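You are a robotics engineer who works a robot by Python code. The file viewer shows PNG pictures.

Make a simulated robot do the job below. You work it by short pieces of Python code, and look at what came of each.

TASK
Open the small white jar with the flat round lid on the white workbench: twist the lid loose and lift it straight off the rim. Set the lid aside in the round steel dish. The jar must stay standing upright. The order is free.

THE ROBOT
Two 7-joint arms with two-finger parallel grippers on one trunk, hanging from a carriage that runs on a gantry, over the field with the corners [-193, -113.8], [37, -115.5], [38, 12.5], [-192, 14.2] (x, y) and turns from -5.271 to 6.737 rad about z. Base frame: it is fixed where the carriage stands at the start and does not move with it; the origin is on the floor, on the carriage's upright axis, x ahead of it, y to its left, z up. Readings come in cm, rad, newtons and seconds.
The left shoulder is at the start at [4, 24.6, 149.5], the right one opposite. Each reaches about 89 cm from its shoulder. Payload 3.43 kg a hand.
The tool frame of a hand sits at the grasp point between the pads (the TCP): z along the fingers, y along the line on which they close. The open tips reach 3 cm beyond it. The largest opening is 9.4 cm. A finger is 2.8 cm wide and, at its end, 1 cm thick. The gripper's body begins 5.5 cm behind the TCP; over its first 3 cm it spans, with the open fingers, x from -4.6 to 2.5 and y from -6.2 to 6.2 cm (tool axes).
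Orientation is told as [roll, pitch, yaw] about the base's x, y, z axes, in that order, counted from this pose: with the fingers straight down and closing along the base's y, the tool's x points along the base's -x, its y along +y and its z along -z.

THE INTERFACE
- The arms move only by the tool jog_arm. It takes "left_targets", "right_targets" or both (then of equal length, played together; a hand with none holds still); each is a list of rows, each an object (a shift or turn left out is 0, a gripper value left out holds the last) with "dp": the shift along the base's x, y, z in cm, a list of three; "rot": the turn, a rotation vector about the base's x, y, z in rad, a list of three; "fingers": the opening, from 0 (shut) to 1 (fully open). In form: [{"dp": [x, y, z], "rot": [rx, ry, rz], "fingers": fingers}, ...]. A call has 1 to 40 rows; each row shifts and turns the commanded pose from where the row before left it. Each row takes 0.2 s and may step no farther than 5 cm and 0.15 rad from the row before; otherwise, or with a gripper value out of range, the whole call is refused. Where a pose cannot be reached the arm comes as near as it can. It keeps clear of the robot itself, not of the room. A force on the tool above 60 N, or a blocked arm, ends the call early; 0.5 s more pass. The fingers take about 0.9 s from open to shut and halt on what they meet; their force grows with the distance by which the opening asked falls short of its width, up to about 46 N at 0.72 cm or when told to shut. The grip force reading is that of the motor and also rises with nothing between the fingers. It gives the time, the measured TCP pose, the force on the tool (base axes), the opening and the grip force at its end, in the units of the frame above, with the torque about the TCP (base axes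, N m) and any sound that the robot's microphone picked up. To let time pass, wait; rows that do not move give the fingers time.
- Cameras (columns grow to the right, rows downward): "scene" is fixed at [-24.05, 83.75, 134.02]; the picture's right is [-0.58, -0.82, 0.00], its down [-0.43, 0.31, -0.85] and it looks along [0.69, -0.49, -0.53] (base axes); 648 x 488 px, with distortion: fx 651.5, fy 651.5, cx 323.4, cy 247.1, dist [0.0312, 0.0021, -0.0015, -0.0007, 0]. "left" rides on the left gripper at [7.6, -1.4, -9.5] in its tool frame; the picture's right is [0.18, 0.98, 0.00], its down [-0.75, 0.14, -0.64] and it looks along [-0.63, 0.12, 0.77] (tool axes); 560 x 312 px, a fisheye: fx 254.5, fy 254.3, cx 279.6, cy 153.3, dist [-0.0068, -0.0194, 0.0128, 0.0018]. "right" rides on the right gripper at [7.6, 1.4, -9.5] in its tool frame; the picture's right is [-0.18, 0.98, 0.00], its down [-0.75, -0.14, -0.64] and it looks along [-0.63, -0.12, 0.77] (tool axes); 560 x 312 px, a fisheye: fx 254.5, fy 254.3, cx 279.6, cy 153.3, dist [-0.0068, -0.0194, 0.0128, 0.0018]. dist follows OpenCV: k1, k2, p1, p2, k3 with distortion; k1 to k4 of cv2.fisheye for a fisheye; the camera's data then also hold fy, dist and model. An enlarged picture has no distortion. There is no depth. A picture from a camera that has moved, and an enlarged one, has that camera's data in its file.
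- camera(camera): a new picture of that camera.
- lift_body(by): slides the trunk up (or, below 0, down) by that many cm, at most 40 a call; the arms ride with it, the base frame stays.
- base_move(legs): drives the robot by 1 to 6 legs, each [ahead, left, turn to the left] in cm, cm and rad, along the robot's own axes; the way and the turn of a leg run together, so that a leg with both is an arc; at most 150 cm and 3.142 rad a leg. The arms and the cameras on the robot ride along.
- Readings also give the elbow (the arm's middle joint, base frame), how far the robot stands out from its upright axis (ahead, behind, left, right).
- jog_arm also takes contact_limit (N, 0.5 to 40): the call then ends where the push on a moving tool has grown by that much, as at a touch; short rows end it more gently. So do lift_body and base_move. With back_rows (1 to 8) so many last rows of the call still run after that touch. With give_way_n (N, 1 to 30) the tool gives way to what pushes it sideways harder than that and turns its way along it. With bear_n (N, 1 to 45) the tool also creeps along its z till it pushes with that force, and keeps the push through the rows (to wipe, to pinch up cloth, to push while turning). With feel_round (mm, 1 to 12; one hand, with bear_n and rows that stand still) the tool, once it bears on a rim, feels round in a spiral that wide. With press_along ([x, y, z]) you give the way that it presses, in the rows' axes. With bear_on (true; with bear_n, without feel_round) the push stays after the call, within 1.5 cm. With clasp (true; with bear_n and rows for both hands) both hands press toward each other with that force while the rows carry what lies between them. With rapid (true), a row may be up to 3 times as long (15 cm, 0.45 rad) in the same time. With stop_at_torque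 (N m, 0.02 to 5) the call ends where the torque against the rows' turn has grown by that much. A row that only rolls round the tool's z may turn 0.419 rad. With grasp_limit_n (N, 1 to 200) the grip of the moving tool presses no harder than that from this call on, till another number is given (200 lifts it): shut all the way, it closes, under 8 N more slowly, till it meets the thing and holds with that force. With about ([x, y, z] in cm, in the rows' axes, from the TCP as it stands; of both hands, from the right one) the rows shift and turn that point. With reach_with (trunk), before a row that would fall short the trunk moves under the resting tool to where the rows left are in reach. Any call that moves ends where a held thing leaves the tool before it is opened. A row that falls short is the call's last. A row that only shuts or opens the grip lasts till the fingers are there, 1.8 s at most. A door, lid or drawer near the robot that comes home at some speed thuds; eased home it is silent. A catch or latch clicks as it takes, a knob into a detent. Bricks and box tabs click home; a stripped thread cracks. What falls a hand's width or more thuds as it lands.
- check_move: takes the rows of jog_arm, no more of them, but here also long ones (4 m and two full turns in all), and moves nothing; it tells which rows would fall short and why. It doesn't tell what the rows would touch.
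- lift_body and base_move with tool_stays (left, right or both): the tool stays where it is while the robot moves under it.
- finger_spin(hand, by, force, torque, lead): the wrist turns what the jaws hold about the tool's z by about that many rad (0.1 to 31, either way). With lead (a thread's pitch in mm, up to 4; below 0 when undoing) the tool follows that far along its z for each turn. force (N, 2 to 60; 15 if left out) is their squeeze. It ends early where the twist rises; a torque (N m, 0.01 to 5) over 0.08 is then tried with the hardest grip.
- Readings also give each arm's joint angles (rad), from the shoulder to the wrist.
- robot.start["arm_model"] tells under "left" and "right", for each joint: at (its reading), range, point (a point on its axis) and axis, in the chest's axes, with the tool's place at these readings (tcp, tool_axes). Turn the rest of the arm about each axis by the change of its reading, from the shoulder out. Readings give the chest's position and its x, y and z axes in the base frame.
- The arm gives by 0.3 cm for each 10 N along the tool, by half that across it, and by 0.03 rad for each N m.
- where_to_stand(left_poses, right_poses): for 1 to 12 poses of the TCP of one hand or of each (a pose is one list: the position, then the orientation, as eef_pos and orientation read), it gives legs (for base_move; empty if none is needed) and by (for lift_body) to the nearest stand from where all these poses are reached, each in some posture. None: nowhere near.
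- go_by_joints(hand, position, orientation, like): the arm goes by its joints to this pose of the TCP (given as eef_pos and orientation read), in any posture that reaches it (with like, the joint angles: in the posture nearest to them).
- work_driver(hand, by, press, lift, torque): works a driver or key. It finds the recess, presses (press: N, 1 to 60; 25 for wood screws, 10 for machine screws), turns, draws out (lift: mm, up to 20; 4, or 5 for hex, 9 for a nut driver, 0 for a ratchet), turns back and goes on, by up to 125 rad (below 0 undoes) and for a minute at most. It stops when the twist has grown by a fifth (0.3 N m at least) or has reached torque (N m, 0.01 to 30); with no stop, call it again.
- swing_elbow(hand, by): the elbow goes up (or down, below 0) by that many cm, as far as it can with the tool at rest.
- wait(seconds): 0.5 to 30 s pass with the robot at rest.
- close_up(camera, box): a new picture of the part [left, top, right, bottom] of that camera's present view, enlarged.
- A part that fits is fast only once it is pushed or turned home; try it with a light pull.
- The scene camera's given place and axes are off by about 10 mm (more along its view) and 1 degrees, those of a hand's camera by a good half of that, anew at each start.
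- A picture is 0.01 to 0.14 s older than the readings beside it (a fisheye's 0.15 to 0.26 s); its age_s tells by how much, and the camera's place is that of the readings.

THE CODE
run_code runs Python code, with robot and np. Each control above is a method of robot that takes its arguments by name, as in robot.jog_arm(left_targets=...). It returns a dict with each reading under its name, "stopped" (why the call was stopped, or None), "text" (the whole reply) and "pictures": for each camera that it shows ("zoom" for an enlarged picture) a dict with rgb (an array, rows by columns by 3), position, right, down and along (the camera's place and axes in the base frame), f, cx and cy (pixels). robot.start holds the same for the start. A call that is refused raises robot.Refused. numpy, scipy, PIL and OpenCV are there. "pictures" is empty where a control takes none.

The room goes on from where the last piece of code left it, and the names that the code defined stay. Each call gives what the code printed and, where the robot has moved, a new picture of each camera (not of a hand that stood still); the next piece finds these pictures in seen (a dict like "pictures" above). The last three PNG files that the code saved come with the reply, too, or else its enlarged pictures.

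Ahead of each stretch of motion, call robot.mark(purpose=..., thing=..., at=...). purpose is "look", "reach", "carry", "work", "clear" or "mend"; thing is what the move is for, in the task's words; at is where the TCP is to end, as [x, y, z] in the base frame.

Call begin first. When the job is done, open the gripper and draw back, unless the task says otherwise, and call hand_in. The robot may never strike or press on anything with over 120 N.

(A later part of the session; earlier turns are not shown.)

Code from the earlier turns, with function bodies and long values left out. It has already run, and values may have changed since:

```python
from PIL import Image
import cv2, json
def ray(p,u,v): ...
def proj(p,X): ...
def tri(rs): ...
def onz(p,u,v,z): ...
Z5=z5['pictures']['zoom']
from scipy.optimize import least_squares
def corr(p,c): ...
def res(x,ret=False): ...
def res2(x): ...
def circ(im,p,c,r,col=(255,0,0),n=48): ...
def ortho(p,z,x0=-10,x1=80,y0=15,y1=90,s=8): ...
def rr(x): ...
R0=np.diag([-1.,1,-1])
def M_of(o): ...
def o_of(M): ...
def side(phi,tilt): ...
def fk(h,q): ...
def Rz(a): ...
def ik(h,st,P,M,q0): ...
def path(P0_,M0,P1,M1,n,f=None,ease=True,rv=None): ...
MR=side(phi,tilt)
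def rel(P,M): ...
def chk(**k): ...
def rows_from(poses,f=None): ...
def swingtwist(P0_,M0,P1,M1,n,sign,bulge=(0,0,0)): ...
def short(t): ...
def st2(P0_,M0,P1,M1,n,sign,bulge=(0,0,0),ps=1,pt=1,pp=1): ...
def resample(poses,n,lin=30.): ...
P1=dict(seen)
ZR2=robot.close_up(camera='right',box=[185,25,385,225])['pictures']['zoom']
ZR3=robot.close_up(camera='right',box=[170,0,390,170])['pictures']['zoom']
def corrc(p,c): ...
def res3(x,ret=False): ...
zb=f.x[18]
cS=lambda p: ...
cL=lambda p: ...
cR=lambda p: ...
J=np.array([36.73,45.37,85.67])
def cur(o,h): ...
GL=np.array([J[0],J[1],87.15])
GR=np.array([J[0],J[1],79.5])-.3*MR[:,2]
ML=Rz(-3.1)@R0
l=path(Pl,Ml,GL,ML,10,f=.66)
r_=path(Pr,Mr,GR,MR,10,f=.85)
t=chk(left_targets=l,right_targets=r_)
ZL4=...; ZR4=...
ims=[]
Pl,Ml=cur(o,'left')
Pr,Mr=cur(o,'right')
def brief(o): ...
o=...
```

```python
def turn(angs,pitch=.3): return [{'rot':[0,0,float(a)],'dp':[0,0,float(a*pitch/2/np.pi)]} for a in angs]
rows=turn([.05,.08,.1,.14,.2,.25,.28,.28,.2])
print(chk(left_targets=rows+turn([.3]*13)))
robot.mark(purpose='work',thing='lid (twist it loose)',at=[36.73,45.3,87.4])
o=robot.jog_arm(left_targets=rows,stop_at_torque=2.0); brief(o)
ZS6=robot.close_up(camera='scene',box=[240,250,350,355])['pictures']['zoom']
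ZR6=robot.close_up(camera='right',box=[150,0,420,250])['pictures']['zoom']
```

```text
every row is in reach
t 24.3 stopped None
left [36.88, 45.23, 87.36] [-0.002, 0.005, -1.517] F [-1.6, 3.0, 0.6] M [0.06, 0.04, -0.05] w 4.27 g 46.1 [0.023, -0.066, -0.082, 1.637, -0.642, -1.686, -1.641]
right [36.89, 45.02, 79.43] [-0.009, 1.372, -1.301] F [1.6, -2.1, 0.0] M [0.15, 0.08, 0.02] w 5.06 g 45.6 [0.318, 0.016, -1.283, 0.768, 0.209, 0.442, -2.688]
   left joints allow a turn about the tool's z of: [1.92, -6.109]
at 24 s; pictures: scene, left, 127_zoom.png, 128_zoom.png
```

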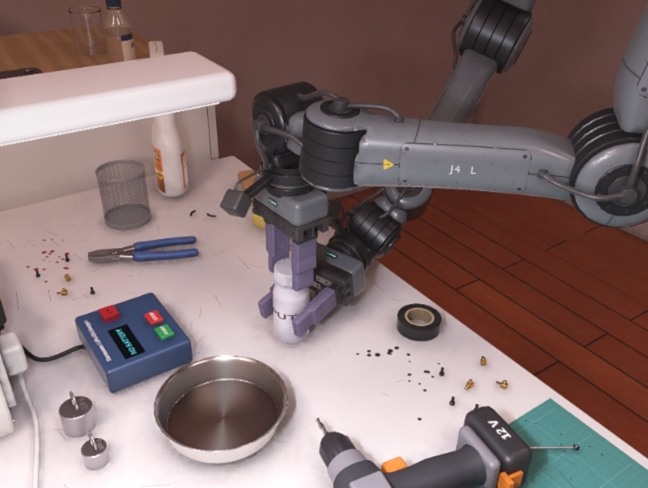

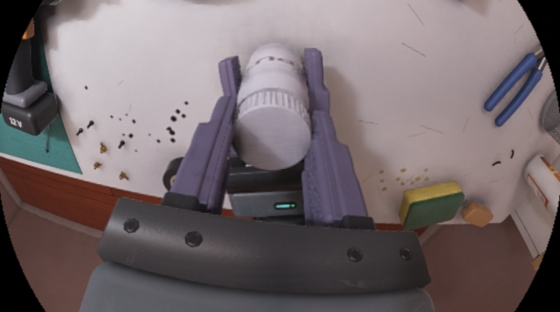

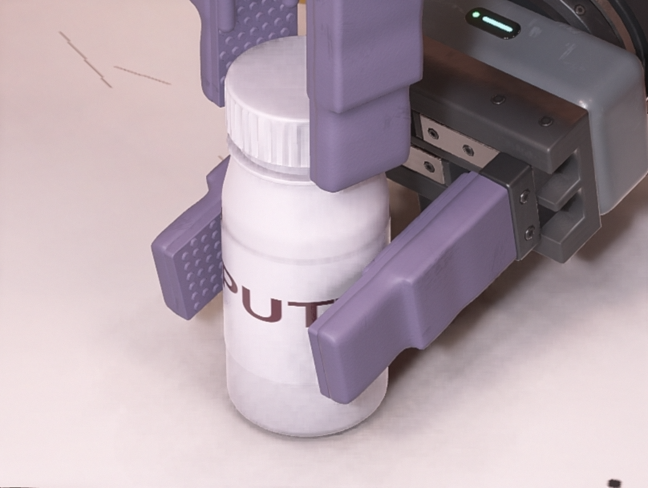

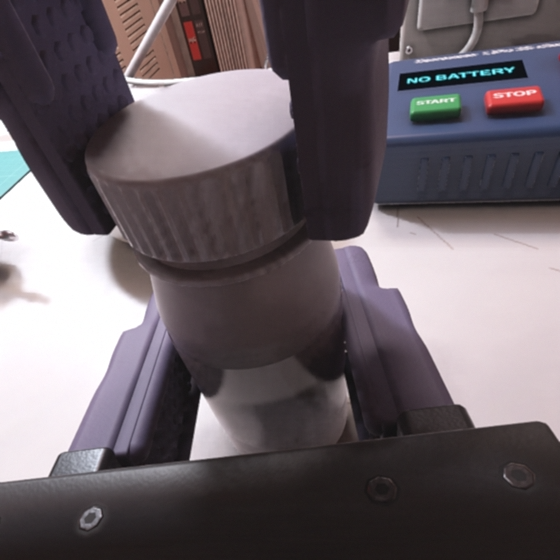

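```python
rows=turn([.18]+[.32]*10+[.22],pitch=.55)
robot.mark(purpose='work',thing='lid (twist it loose)',at=[36.8,45.3,87.7])
o=robot.jog_arm(left_targets=rows,stop_at_torque=1.0); brief(o)
ZS7=robot.close_up(camera='scene',box=[240,250,350,355])['pictures']['zoom']
ZR7=robot.close_up(camera='right',box=[150,0,420,250])['pictures']['zoom']
```

```text
t 27.1 stopped None
left [36.91, 45.32, 87.68] [0.004, -0.005, 2.083] F [-0.8, -0.1, -0.6] M [-0.04, 0.02, 0.0] w 4.27 g 45.7 [0.131, 0.084, -0.562, 1.581, 1.037, -1.73, 0.757]
right [36.89, 45.07, 79.42] [-0.008, 1.37, -1.301] F [0.6, -1.2, -0.4] M [0.02, -0.03, -0.03] w 5.06 g 45.5 [0.318, 0.016, -1.283, 0.77, 0.208, 0.436, -2.688]
   left joints allow a turn about the tool's z of: [5.411, -2.443]
at 27 s; pictures: scene, left, 131_zoom.png, 132_zoom.png
```

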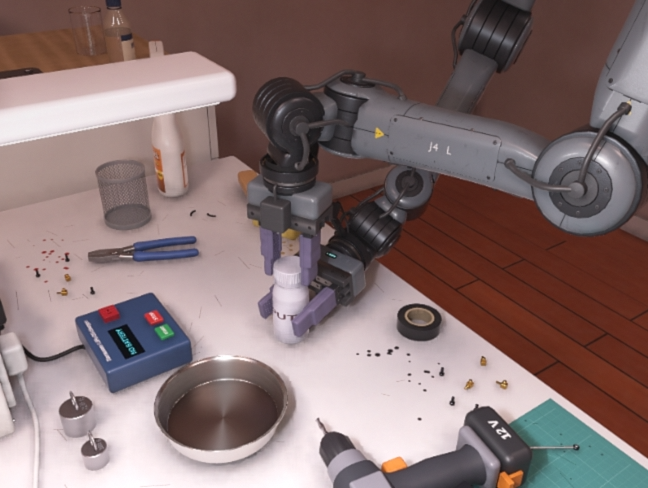

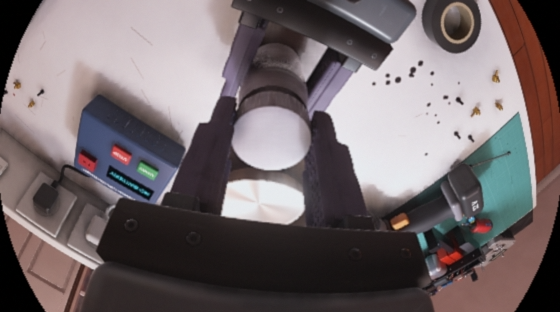

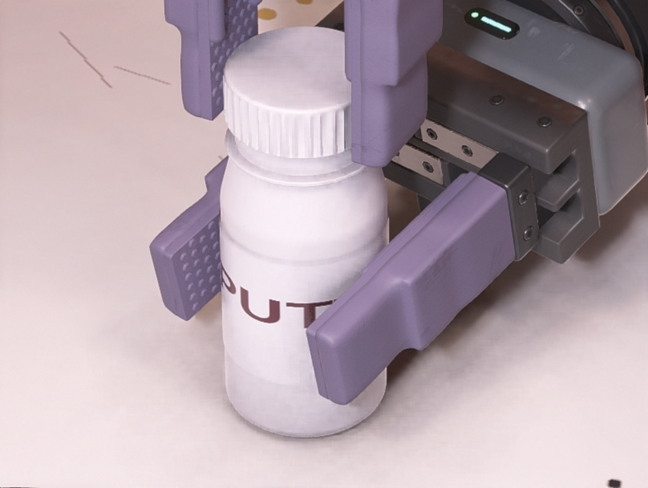

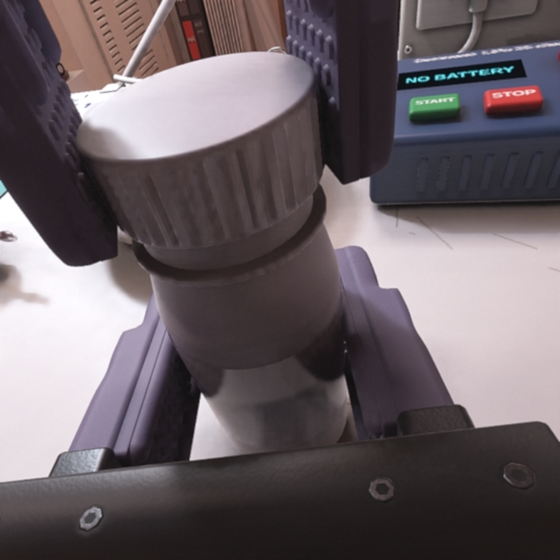

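```python
rows=[{'dp':[0,0,d]} for d in(.2,.3,.4,.5,.5,.5,.4)]
print(chk(left_targets=rows))
robot.mark(purpose='carry',thing='lid (lift it straight off the rim)',at=[36.9,45.3,90.5])
o=robot.jog_arm(left_targets=rows,contact_limit=5); brief(o)
ZS8=robot.close_up(camera='scene',box=[230,225,360,355])['pictures']['zoom']
ZR8=robot.close_up(camera='right',box=[150,0,420,250])['pictures']['zoom']
```

```text
every row is in reach
t 28.9 stopped None
left [36.85, 45.17, 90.38] [0.002, -0.004, 2.08] F [-0.5, -0.6, 0.5] M [0.01, 0.02, -0.01] w 4.27 g 45.8 [0.169, 0.162, -0.639, 1.665, 1.037, -1.836, 0.831]
right [36.86, 45.09, 79.42] [-0.006, 1.368, -1.299] F [-0.4, 0.1, 0.8] M [-0.03, -0.02, 0.0] w 5.06 g 46.1 [0.319, 0.014, -1.285, 0.77, 0.208, 0.435, -2.688]
   left joints allow a turn about the tool's z of: [1.047, -2.443]
at 29 s; pictures: scene, left, 136_zoom.png, 137_zoom.png
```

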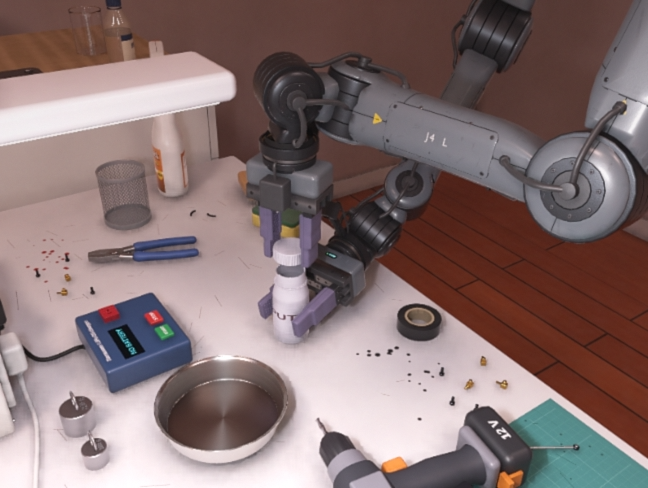

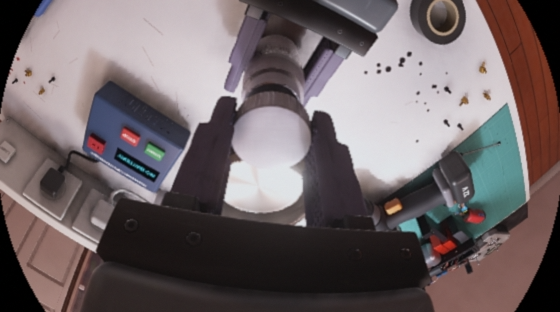

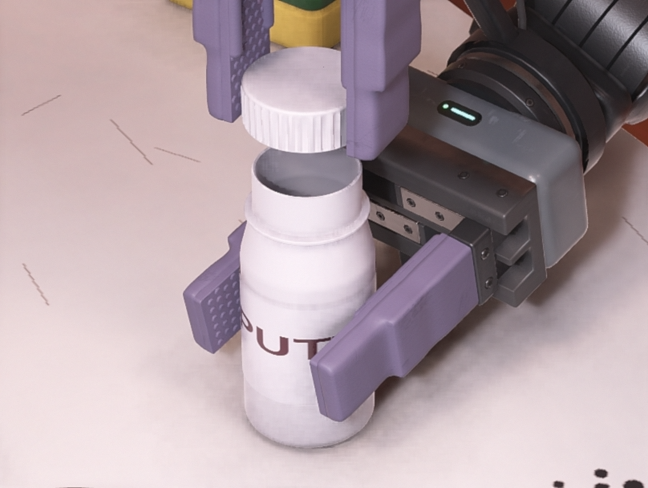

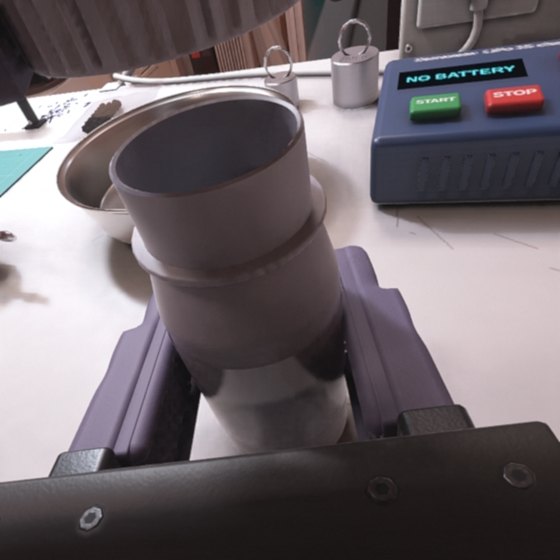

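```python
def bez(ps,n):
    ps=[np.array(p,float) for p in ps]; t=np.linspace(0,1,200)[:,None]
    B=(1-t)**3*ps[0]+3*(1-t)**2*t*ps[1]+3*(1-t)*t**2*ps[2]+t**3*ps[3]
    s=np.r_[0,np.cumsum(np.linalg.norm(np.diff(B,axis=0),axis=1))]; s/=s[-1]
    w=np.ones(n); w[0]=w[-1]=.45; w[1]=w[-2]=.85; u=np.r_[0,np.cumsum(w)/w.sum()]
    return np.stack([np.interp(u,s,B[:,k]) for k in range(3)],1)
Pl,Ml=cur(o,'left'); D=np.array([27.45,60.85,80.0])
pts=bez([Pl,[32,53.3,90.6],[27.45,60.85,89.5],D],10)
rows=rows_from([(p,Ml) for p in pts])
print(chk(left_targets=rows+[{'dp':[0,0,-2.4]},{'fingers':.66},{'dp':[0,0,5]},{'dp':[0,-3,7]}]))
for p in pts: print(p,proj(cS(seen['scene']),p+[0,0,19])[0],proj(cS(seen['scene']),p+[2,3,23])[0])
# lamp stem: plane in two right-camera views
print('stem base',onz(cR(ZR3),150,160,zb),onz(cR(P1['right']),97,92,zb))
a1,b1=ray(cR(ZR3),204,80),ray(cR(ZR3),257,2); a2,b2=ray(cR(P1['right']),100,80),ray(cR(P1['right']),122,25)
n2=np.cross(a2[1],b2[1])
for oo,d in(a1,b1): print(oo+d*((a2[0]-oo)@n2)/(d@n2))
```

```text
every row is in reach
[36.85 45.17 90.38] [289.566  90.72 ] [255.469  54.004]
[36.205 46.251 90.401] [284.37   93.932] [249.616  56.801]
[34.986 48.292 90.383] [274.18  100.762] [238.132  62.857]
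[33.552 50.688 90.227] [261.57  110.511] [223.931  71.747]
[32.128 53.065 89.851] [248.39 122.88] [209.118  83.383]
[30.737 55.383 89.14 ] [234.982 138.963] [194.122  98.982]
[29.443 57.537 87.926] [222.269 160.011] [180.056 119.992]
[28.383 59.301 86.051] [212.188 186.26 ] [169.189 146.881]
[27.717 60.406 83.584] [206.885 214.867] [163.94  176.816]
[27.478 60.803 81.257] [206.226 237.897] [163.906 201.281]
[27.45 60.85 80.  ] [206.967 249.106] [165.12  213.286]
stem base [ 8.317 85.621 74.533] [ 8.609 84.049 74.533]
[17.398 86.787 81.521]
[24.437 87.838 86.916]
at 29 s; pictures: scene
```

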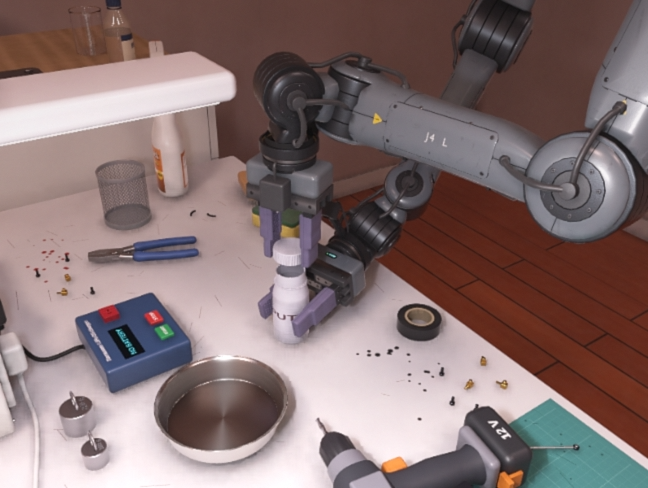

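```python
lampc=np.array([(0,80),(193,51),(234,73),(235,95),(228,103),(0,146)],np.float32)
pts=bez([Pl,[29.0,48.8,90.6],[27.45,60.3,85.3],D],10)
for p in pts:
    uv=proj(cS(seen['scene']),p+[0,0,19])[0]
    print(p,uv,'px from lamp',round(-cv2.pointPolygonTest(lampc,(float(uv[0]),float(uv[1])),True)),'from jar',round(np.linalg.norm(p[:2]-J[:2]),1),'from dish',round(np.linalg.norm(p[:2]-D[:2]),1))
rows=rows_from([(p,Ml) for p in pts])
print(chk(left_targets=rows+[{'dp':[0,0,-2.4]}]))
```

```text
[36.85 45.17 90.38] [289.566  90.72 ] px from lamp 55 from jar 0.2 from dish 18.3
[35.786 45.731 90.375] [290.432  94.402] px from lamp 55 from jar 1.0 from dish 17.3
[33.959 47.063 90.172] [289.089 103.364] px from lamp 55 from jar 3.2 from dish 15.2
[32.159 48.961 89.635] [282.974 116.857] px from lamp 53 from jar 5.8 from dish 12.8
[30.722 51.062 88.821] [273.001 132.927] px from lamp 54 from jar 8.3 from dish 10.3
[29.597 53.246 87.769] [260.313 151.104] px from lamp 58 from jar 10.6 from dish 7.9
[28.734 55.427 86.487] [245.947 171.146] px from lamp 70 from jar 12.8 from dish 5.6
[28.096 57.521 84.952] [230.997 192.991] px from lamp 89 from jar 14.9 from dish 3.4
[27.667 59.391 83.094] [217.074 216.677] px from lamp 110 from jar 16.7 from dish 1.5
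[27.477 60.559 81.164] [208.588 238.004] px from lamp 129 from jar 17.8 from dish 0.3
[27.45 60.85 80.  ] [206.967 249.106] px from lamp 140 from jar 18.0 from dish 0.0
every row is in reach
at 29 s; pictures: scene
```

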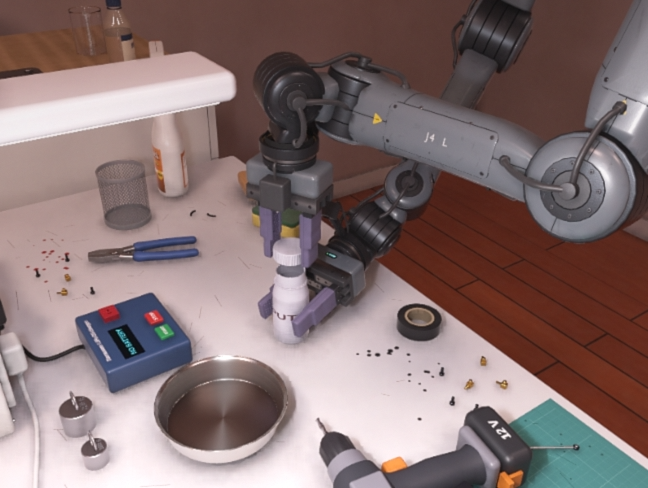

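```python
robot.mark(purpose='carry',thing='lid into the round steel dish',at=[27.45,60.85,78.4])
o=robot.jog_arm(left_targets=rows); brief(o)
if o['stopped'] is None and np.linalg.norm(np.array(o['left_eef_pos'])-D)<.7:
    o=robot.jog_arm(left_targets=[{'dp':[0,0,-d]} for d in(.4,.35,.25,.2,.2,.2,.2,.2,.2,.2,.2)],contact_limit=3); brief(o)
ZS9=robot.close_up(camera='scene',box=[130,320,320,475])['pictures']['zoom']
ZL9=robot.close_up(camera='left',box=[150,0,400,230])['pictures']['zoom']
```

```text
t 31.5 stopped None
left [27.41, 60.95, 80.2] [0.002, -0.004, 2.08] F [-0.1, 1.1, -0.3] M [0.0, 0.01, 0.0] w 4.27 g 45.7 [0.257, -0.08, 0.187, 1.189, 0.737, -1.379, 0.344]
right [36.87, 45.09, 79.42] [-0.006, 1.368, -1.299] F [0.0, 0.0, 0.9] M [-0.02, 0.0, 0.01] w 5.06 g 45.9 [0.319, 0.014, -1.285, 0.77, 0.208, 0.435, -2.688]
   left joints allow a turn about the tool's z of: [6.283, -1.571]
t 32.9 stopped stopped in row 4 (left hand): the force on the tool changed by as much as was asked; the commanded pose now lies on the row's line, as far along as the tool got
left [27.4, 60.95, 79.11] [0.002, -0.004, 2.08] F [0.0, -0.4, -0.4] M [-0.01, 0.01, 0.01] w 4.27 g 46.0 [0.265, -0.091, 0.215, 1.157, 0.714, -1.346, 0.347]
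right [36.85, 45.1, 79.42] [-0.008, 1.368, -1.299] F [0.3, 0.2, 0.0] M [-0.02, -0.02, -0.03] w 5.06 g 44.9 [0.319, 0.014, -1.285, 0.77, 0.208, 0.435, -2.688]
   left joints allow a turn about the tool's z of: [6.283, -1.571]
   stopped in row 4 (left hand): the force on the tool changed by as much as was asked; the commanded pose now lies on the row's line, as far along as the tool got
at 33 s; pictures: scene, left, 145_zoom.png, 146_zoom.png
```

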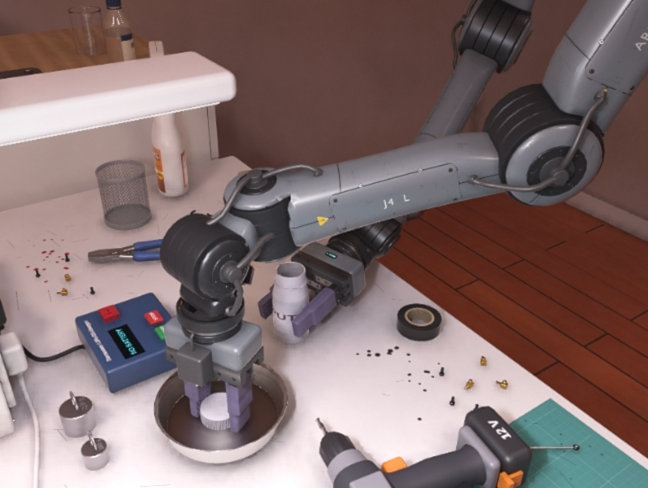

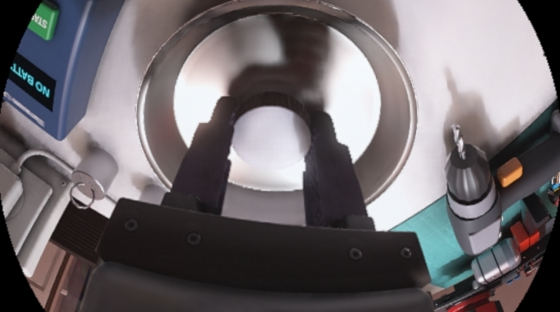

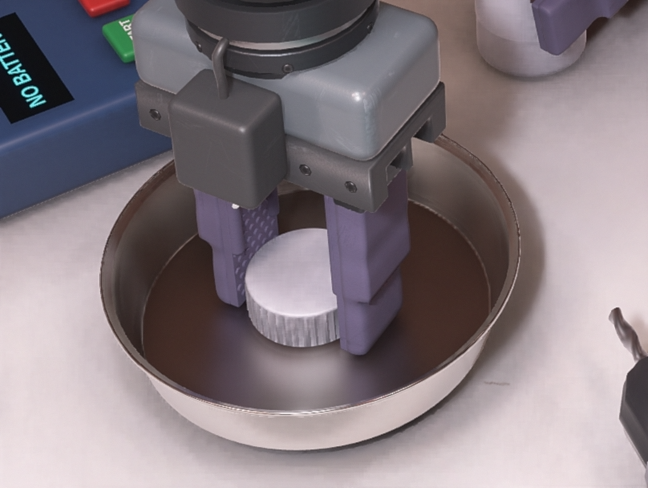

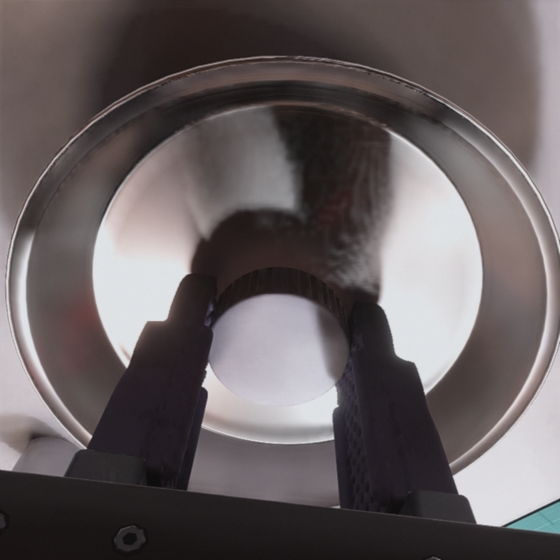

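```python
fl=[(cL(ZL9),[(93,275),(104,210),(150,145),(215,113),(290,104),(390,130),(452,188),(482,270),(470,335),(440,380),(300,443),(240,438),(112,340)]),
    (cS(Z5),[(280,355),(295,305),(345,260),(425,242),(490,254),(535,287),(550,325)]),
    (cS(ZS9),[(142,335),(160,278),(196,235),(430,210),(470,245),(490,295)]),
    (cR(ZR2),[(149,212),(168,180),(230,153),(270,153),(304,176)])]
def rf(x): return [np.linalg.norm(onz(p,u,v,x[2])[:2]-x[:2])-x[3] for p,uv in fl for u,v in uv]
g=least_squares(rf,[27.4,61,75.5,6]); print(g.x,np.round(g.fun,2))
print('lid top',tri([ray(cL(ZL9),278,351),ray(cS(ZS9),303,271)]))
ZR9=robot.close_up(camera='right',box=[150,20,270,110])['pictures']['zoom']
ZS10=robot.close_up(camera='scene',box=[170,375,280,457])['pictures']['zoom']
```

```text
[27.227 60.914 75.894  6.263] [ 0.03  0.03  0.02 -0.1  -0.19 -0.19 -0.21 -0.09 -0.02 -0.01  0.03  0.06 -0.03  0.09  0.15  0.27  0.08  0.04  0.1   0.14  0.12 -0.01  0.03  0.04
  0.04  0.1   0.11  0.03 -0.27 -0.24 -0.19]
lid top (array([27.453, 61.232, 77.737]), [0.03, 0.03])
at 33 s; pictures: 148_zoom.png, 149_zoom.png
```

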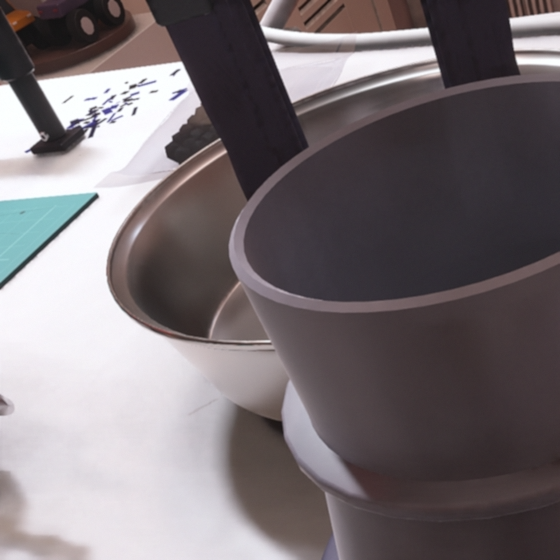

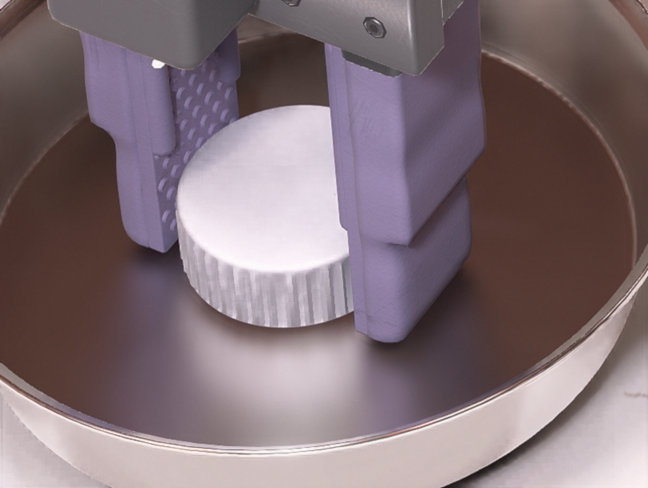

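```python
Pl,Ml=cur(o,'left'); Pr,Mr=cur(o,'right')
EL=np.array([24.5,52.5,90.5]); ER=Pr-15*Mr[:,2]+[0,0,2]
pl=bez([Pl,Pl+[0,0,7],[26,56,88.5],EL],8); prr=bez([Pr,Pr-6*Mr[:,2],Pr-10*Mr[:,2],ER],8)
for p in pl:
    uv=proj(cS(seen['scene']),p+[0,0,19])[0]; print(p,round(-cv2.pointPolygonTest(lampc,(float(uv[0]),float(uv[1])),True)))
l=rows_from([(p,Ml) for p in pl]); r_=rows_from([(p,Mr) for p in prr])
t=chk(left_targets=[{'fingers':.66}]+l,right_targets=[{'fingers':.85}]+r_); print(t)
if t.startswith('every'):
    robot.mark(purpose='clear',thing='lid and small white jar',at=[float(x) for x in EL])
    o=robot.jog_arm(left_targets=[{'fingers':.66}],right_targets=[{'fingers':.85}]); brief(o)
    if o['left_grip_width']>5.6 and o['right_grip_width']>7:
        o=robot.jog_arm(left_targets=l,right_targets=r_); brief(o)
ZS11=robot.close_up(camera='scene',box=[100,240,400,475])['pictures']['zoom']
ZR11=robot.close_up(camera='right',box=[170,0,390,170])['pictures']['zoom']
```

```text
[27.4  60.95 79.11] 148
[27.389 60.911 80.162] 139
[27.299 60.599 82.122] 122
[27.055 59.778 84.295] 102
[26.654 58.482 86.195] 85
[26.118 56.836 87.765] 72
[25.476 54.992 89.054] 67
[24.857 53.362 90.012] 71
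[24.5 52.5 90.5] 75
every row is in reach
t 33.6 stopped None
left [27.38, 60.91, 79.15] [0.002, -0.004, 2.08] F [-0.1, 0.3, -0.2] M [0.03, -0.03, 0.02] w 6.17 g 0.1 [0.265, -0.093, 0.213, 1.157, 0.714, -1.346, 0.347]
right [36.85, 45.1, 79.42] [-0.006, 1.368, -1.299] F [-1.0, -0.6, -0.2] M [0.0, -0.04, -0.01] w 8.03 g 0.0 [0.319, 0.014, -1.285, 0.768, 0.208, 0.435, -2.688]
   left joints allow a turn about the tool's z of: [6.283, -1.571]
   right joints allow a turn about the tool's z of: [2.443, -1.396]
t 35.7 stopped None
left [24.54, 52.44, 90.73] [0.002, -0.004, 2.08] F [0.1, -1.5, -0.1] M [0.03, 0.0, -0.03] w 6.17 g 0.0 [-0.021, 0.246, -0.276, 1.812, 0.991, -1.843, 0.548]
right [40.88, 31.1, 84.56] [-0.006, 1.368, -1.299] F [0.9, -0.4, 0.4] M [0.0, -0.02, 0.01] w 8.03 g 0.0 [0.162, 0.527, -1.325, 1.459, 0.281, 0.276, -2.704]
   left joints allow a turn about the tool's z of: [0.524, -2.618]
   right joints allow a turn about the tool's z of: [5.934, -0.873]
at 36 s; pictures: scene, right, left, 153_zoom.png, 154_zoom.png
```

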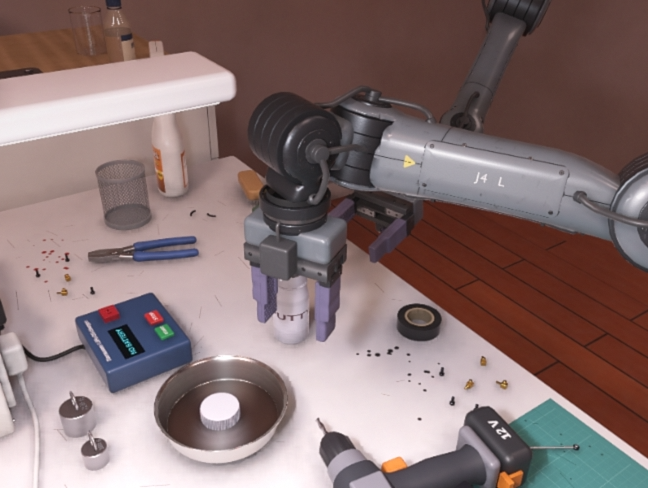

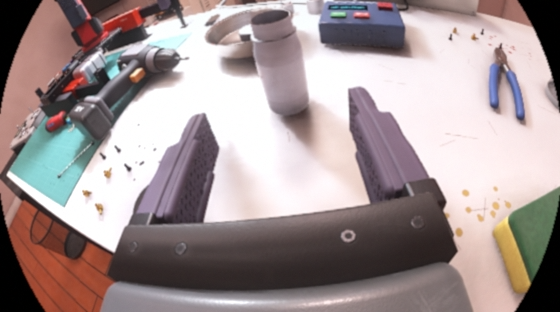

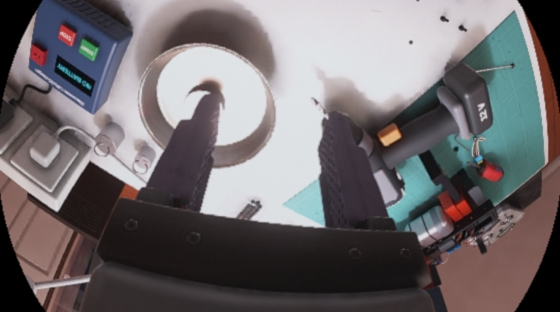

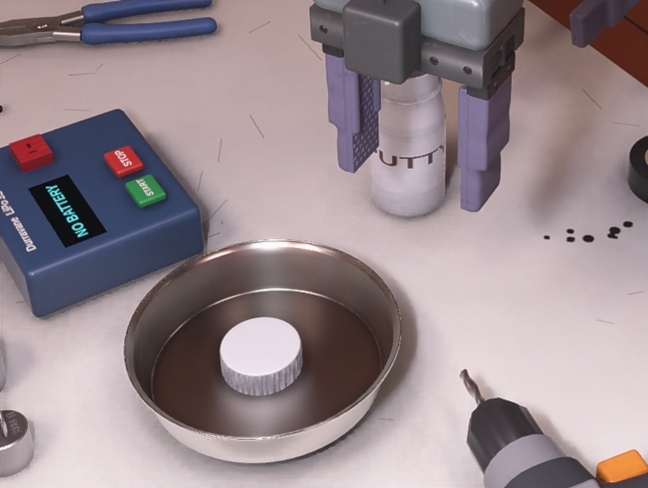

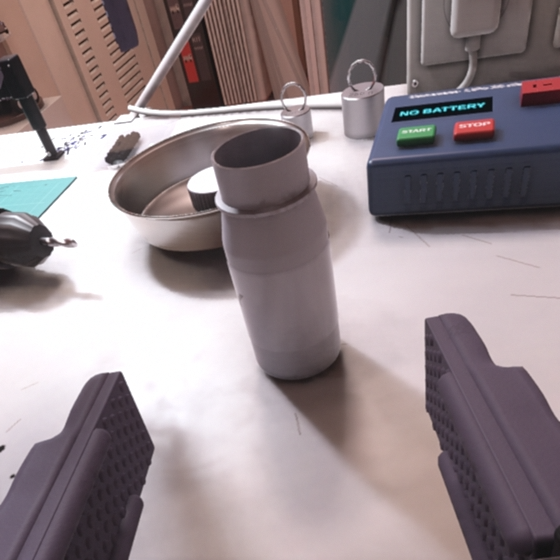

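Request:
hand_in()

```text
Handed in.
```

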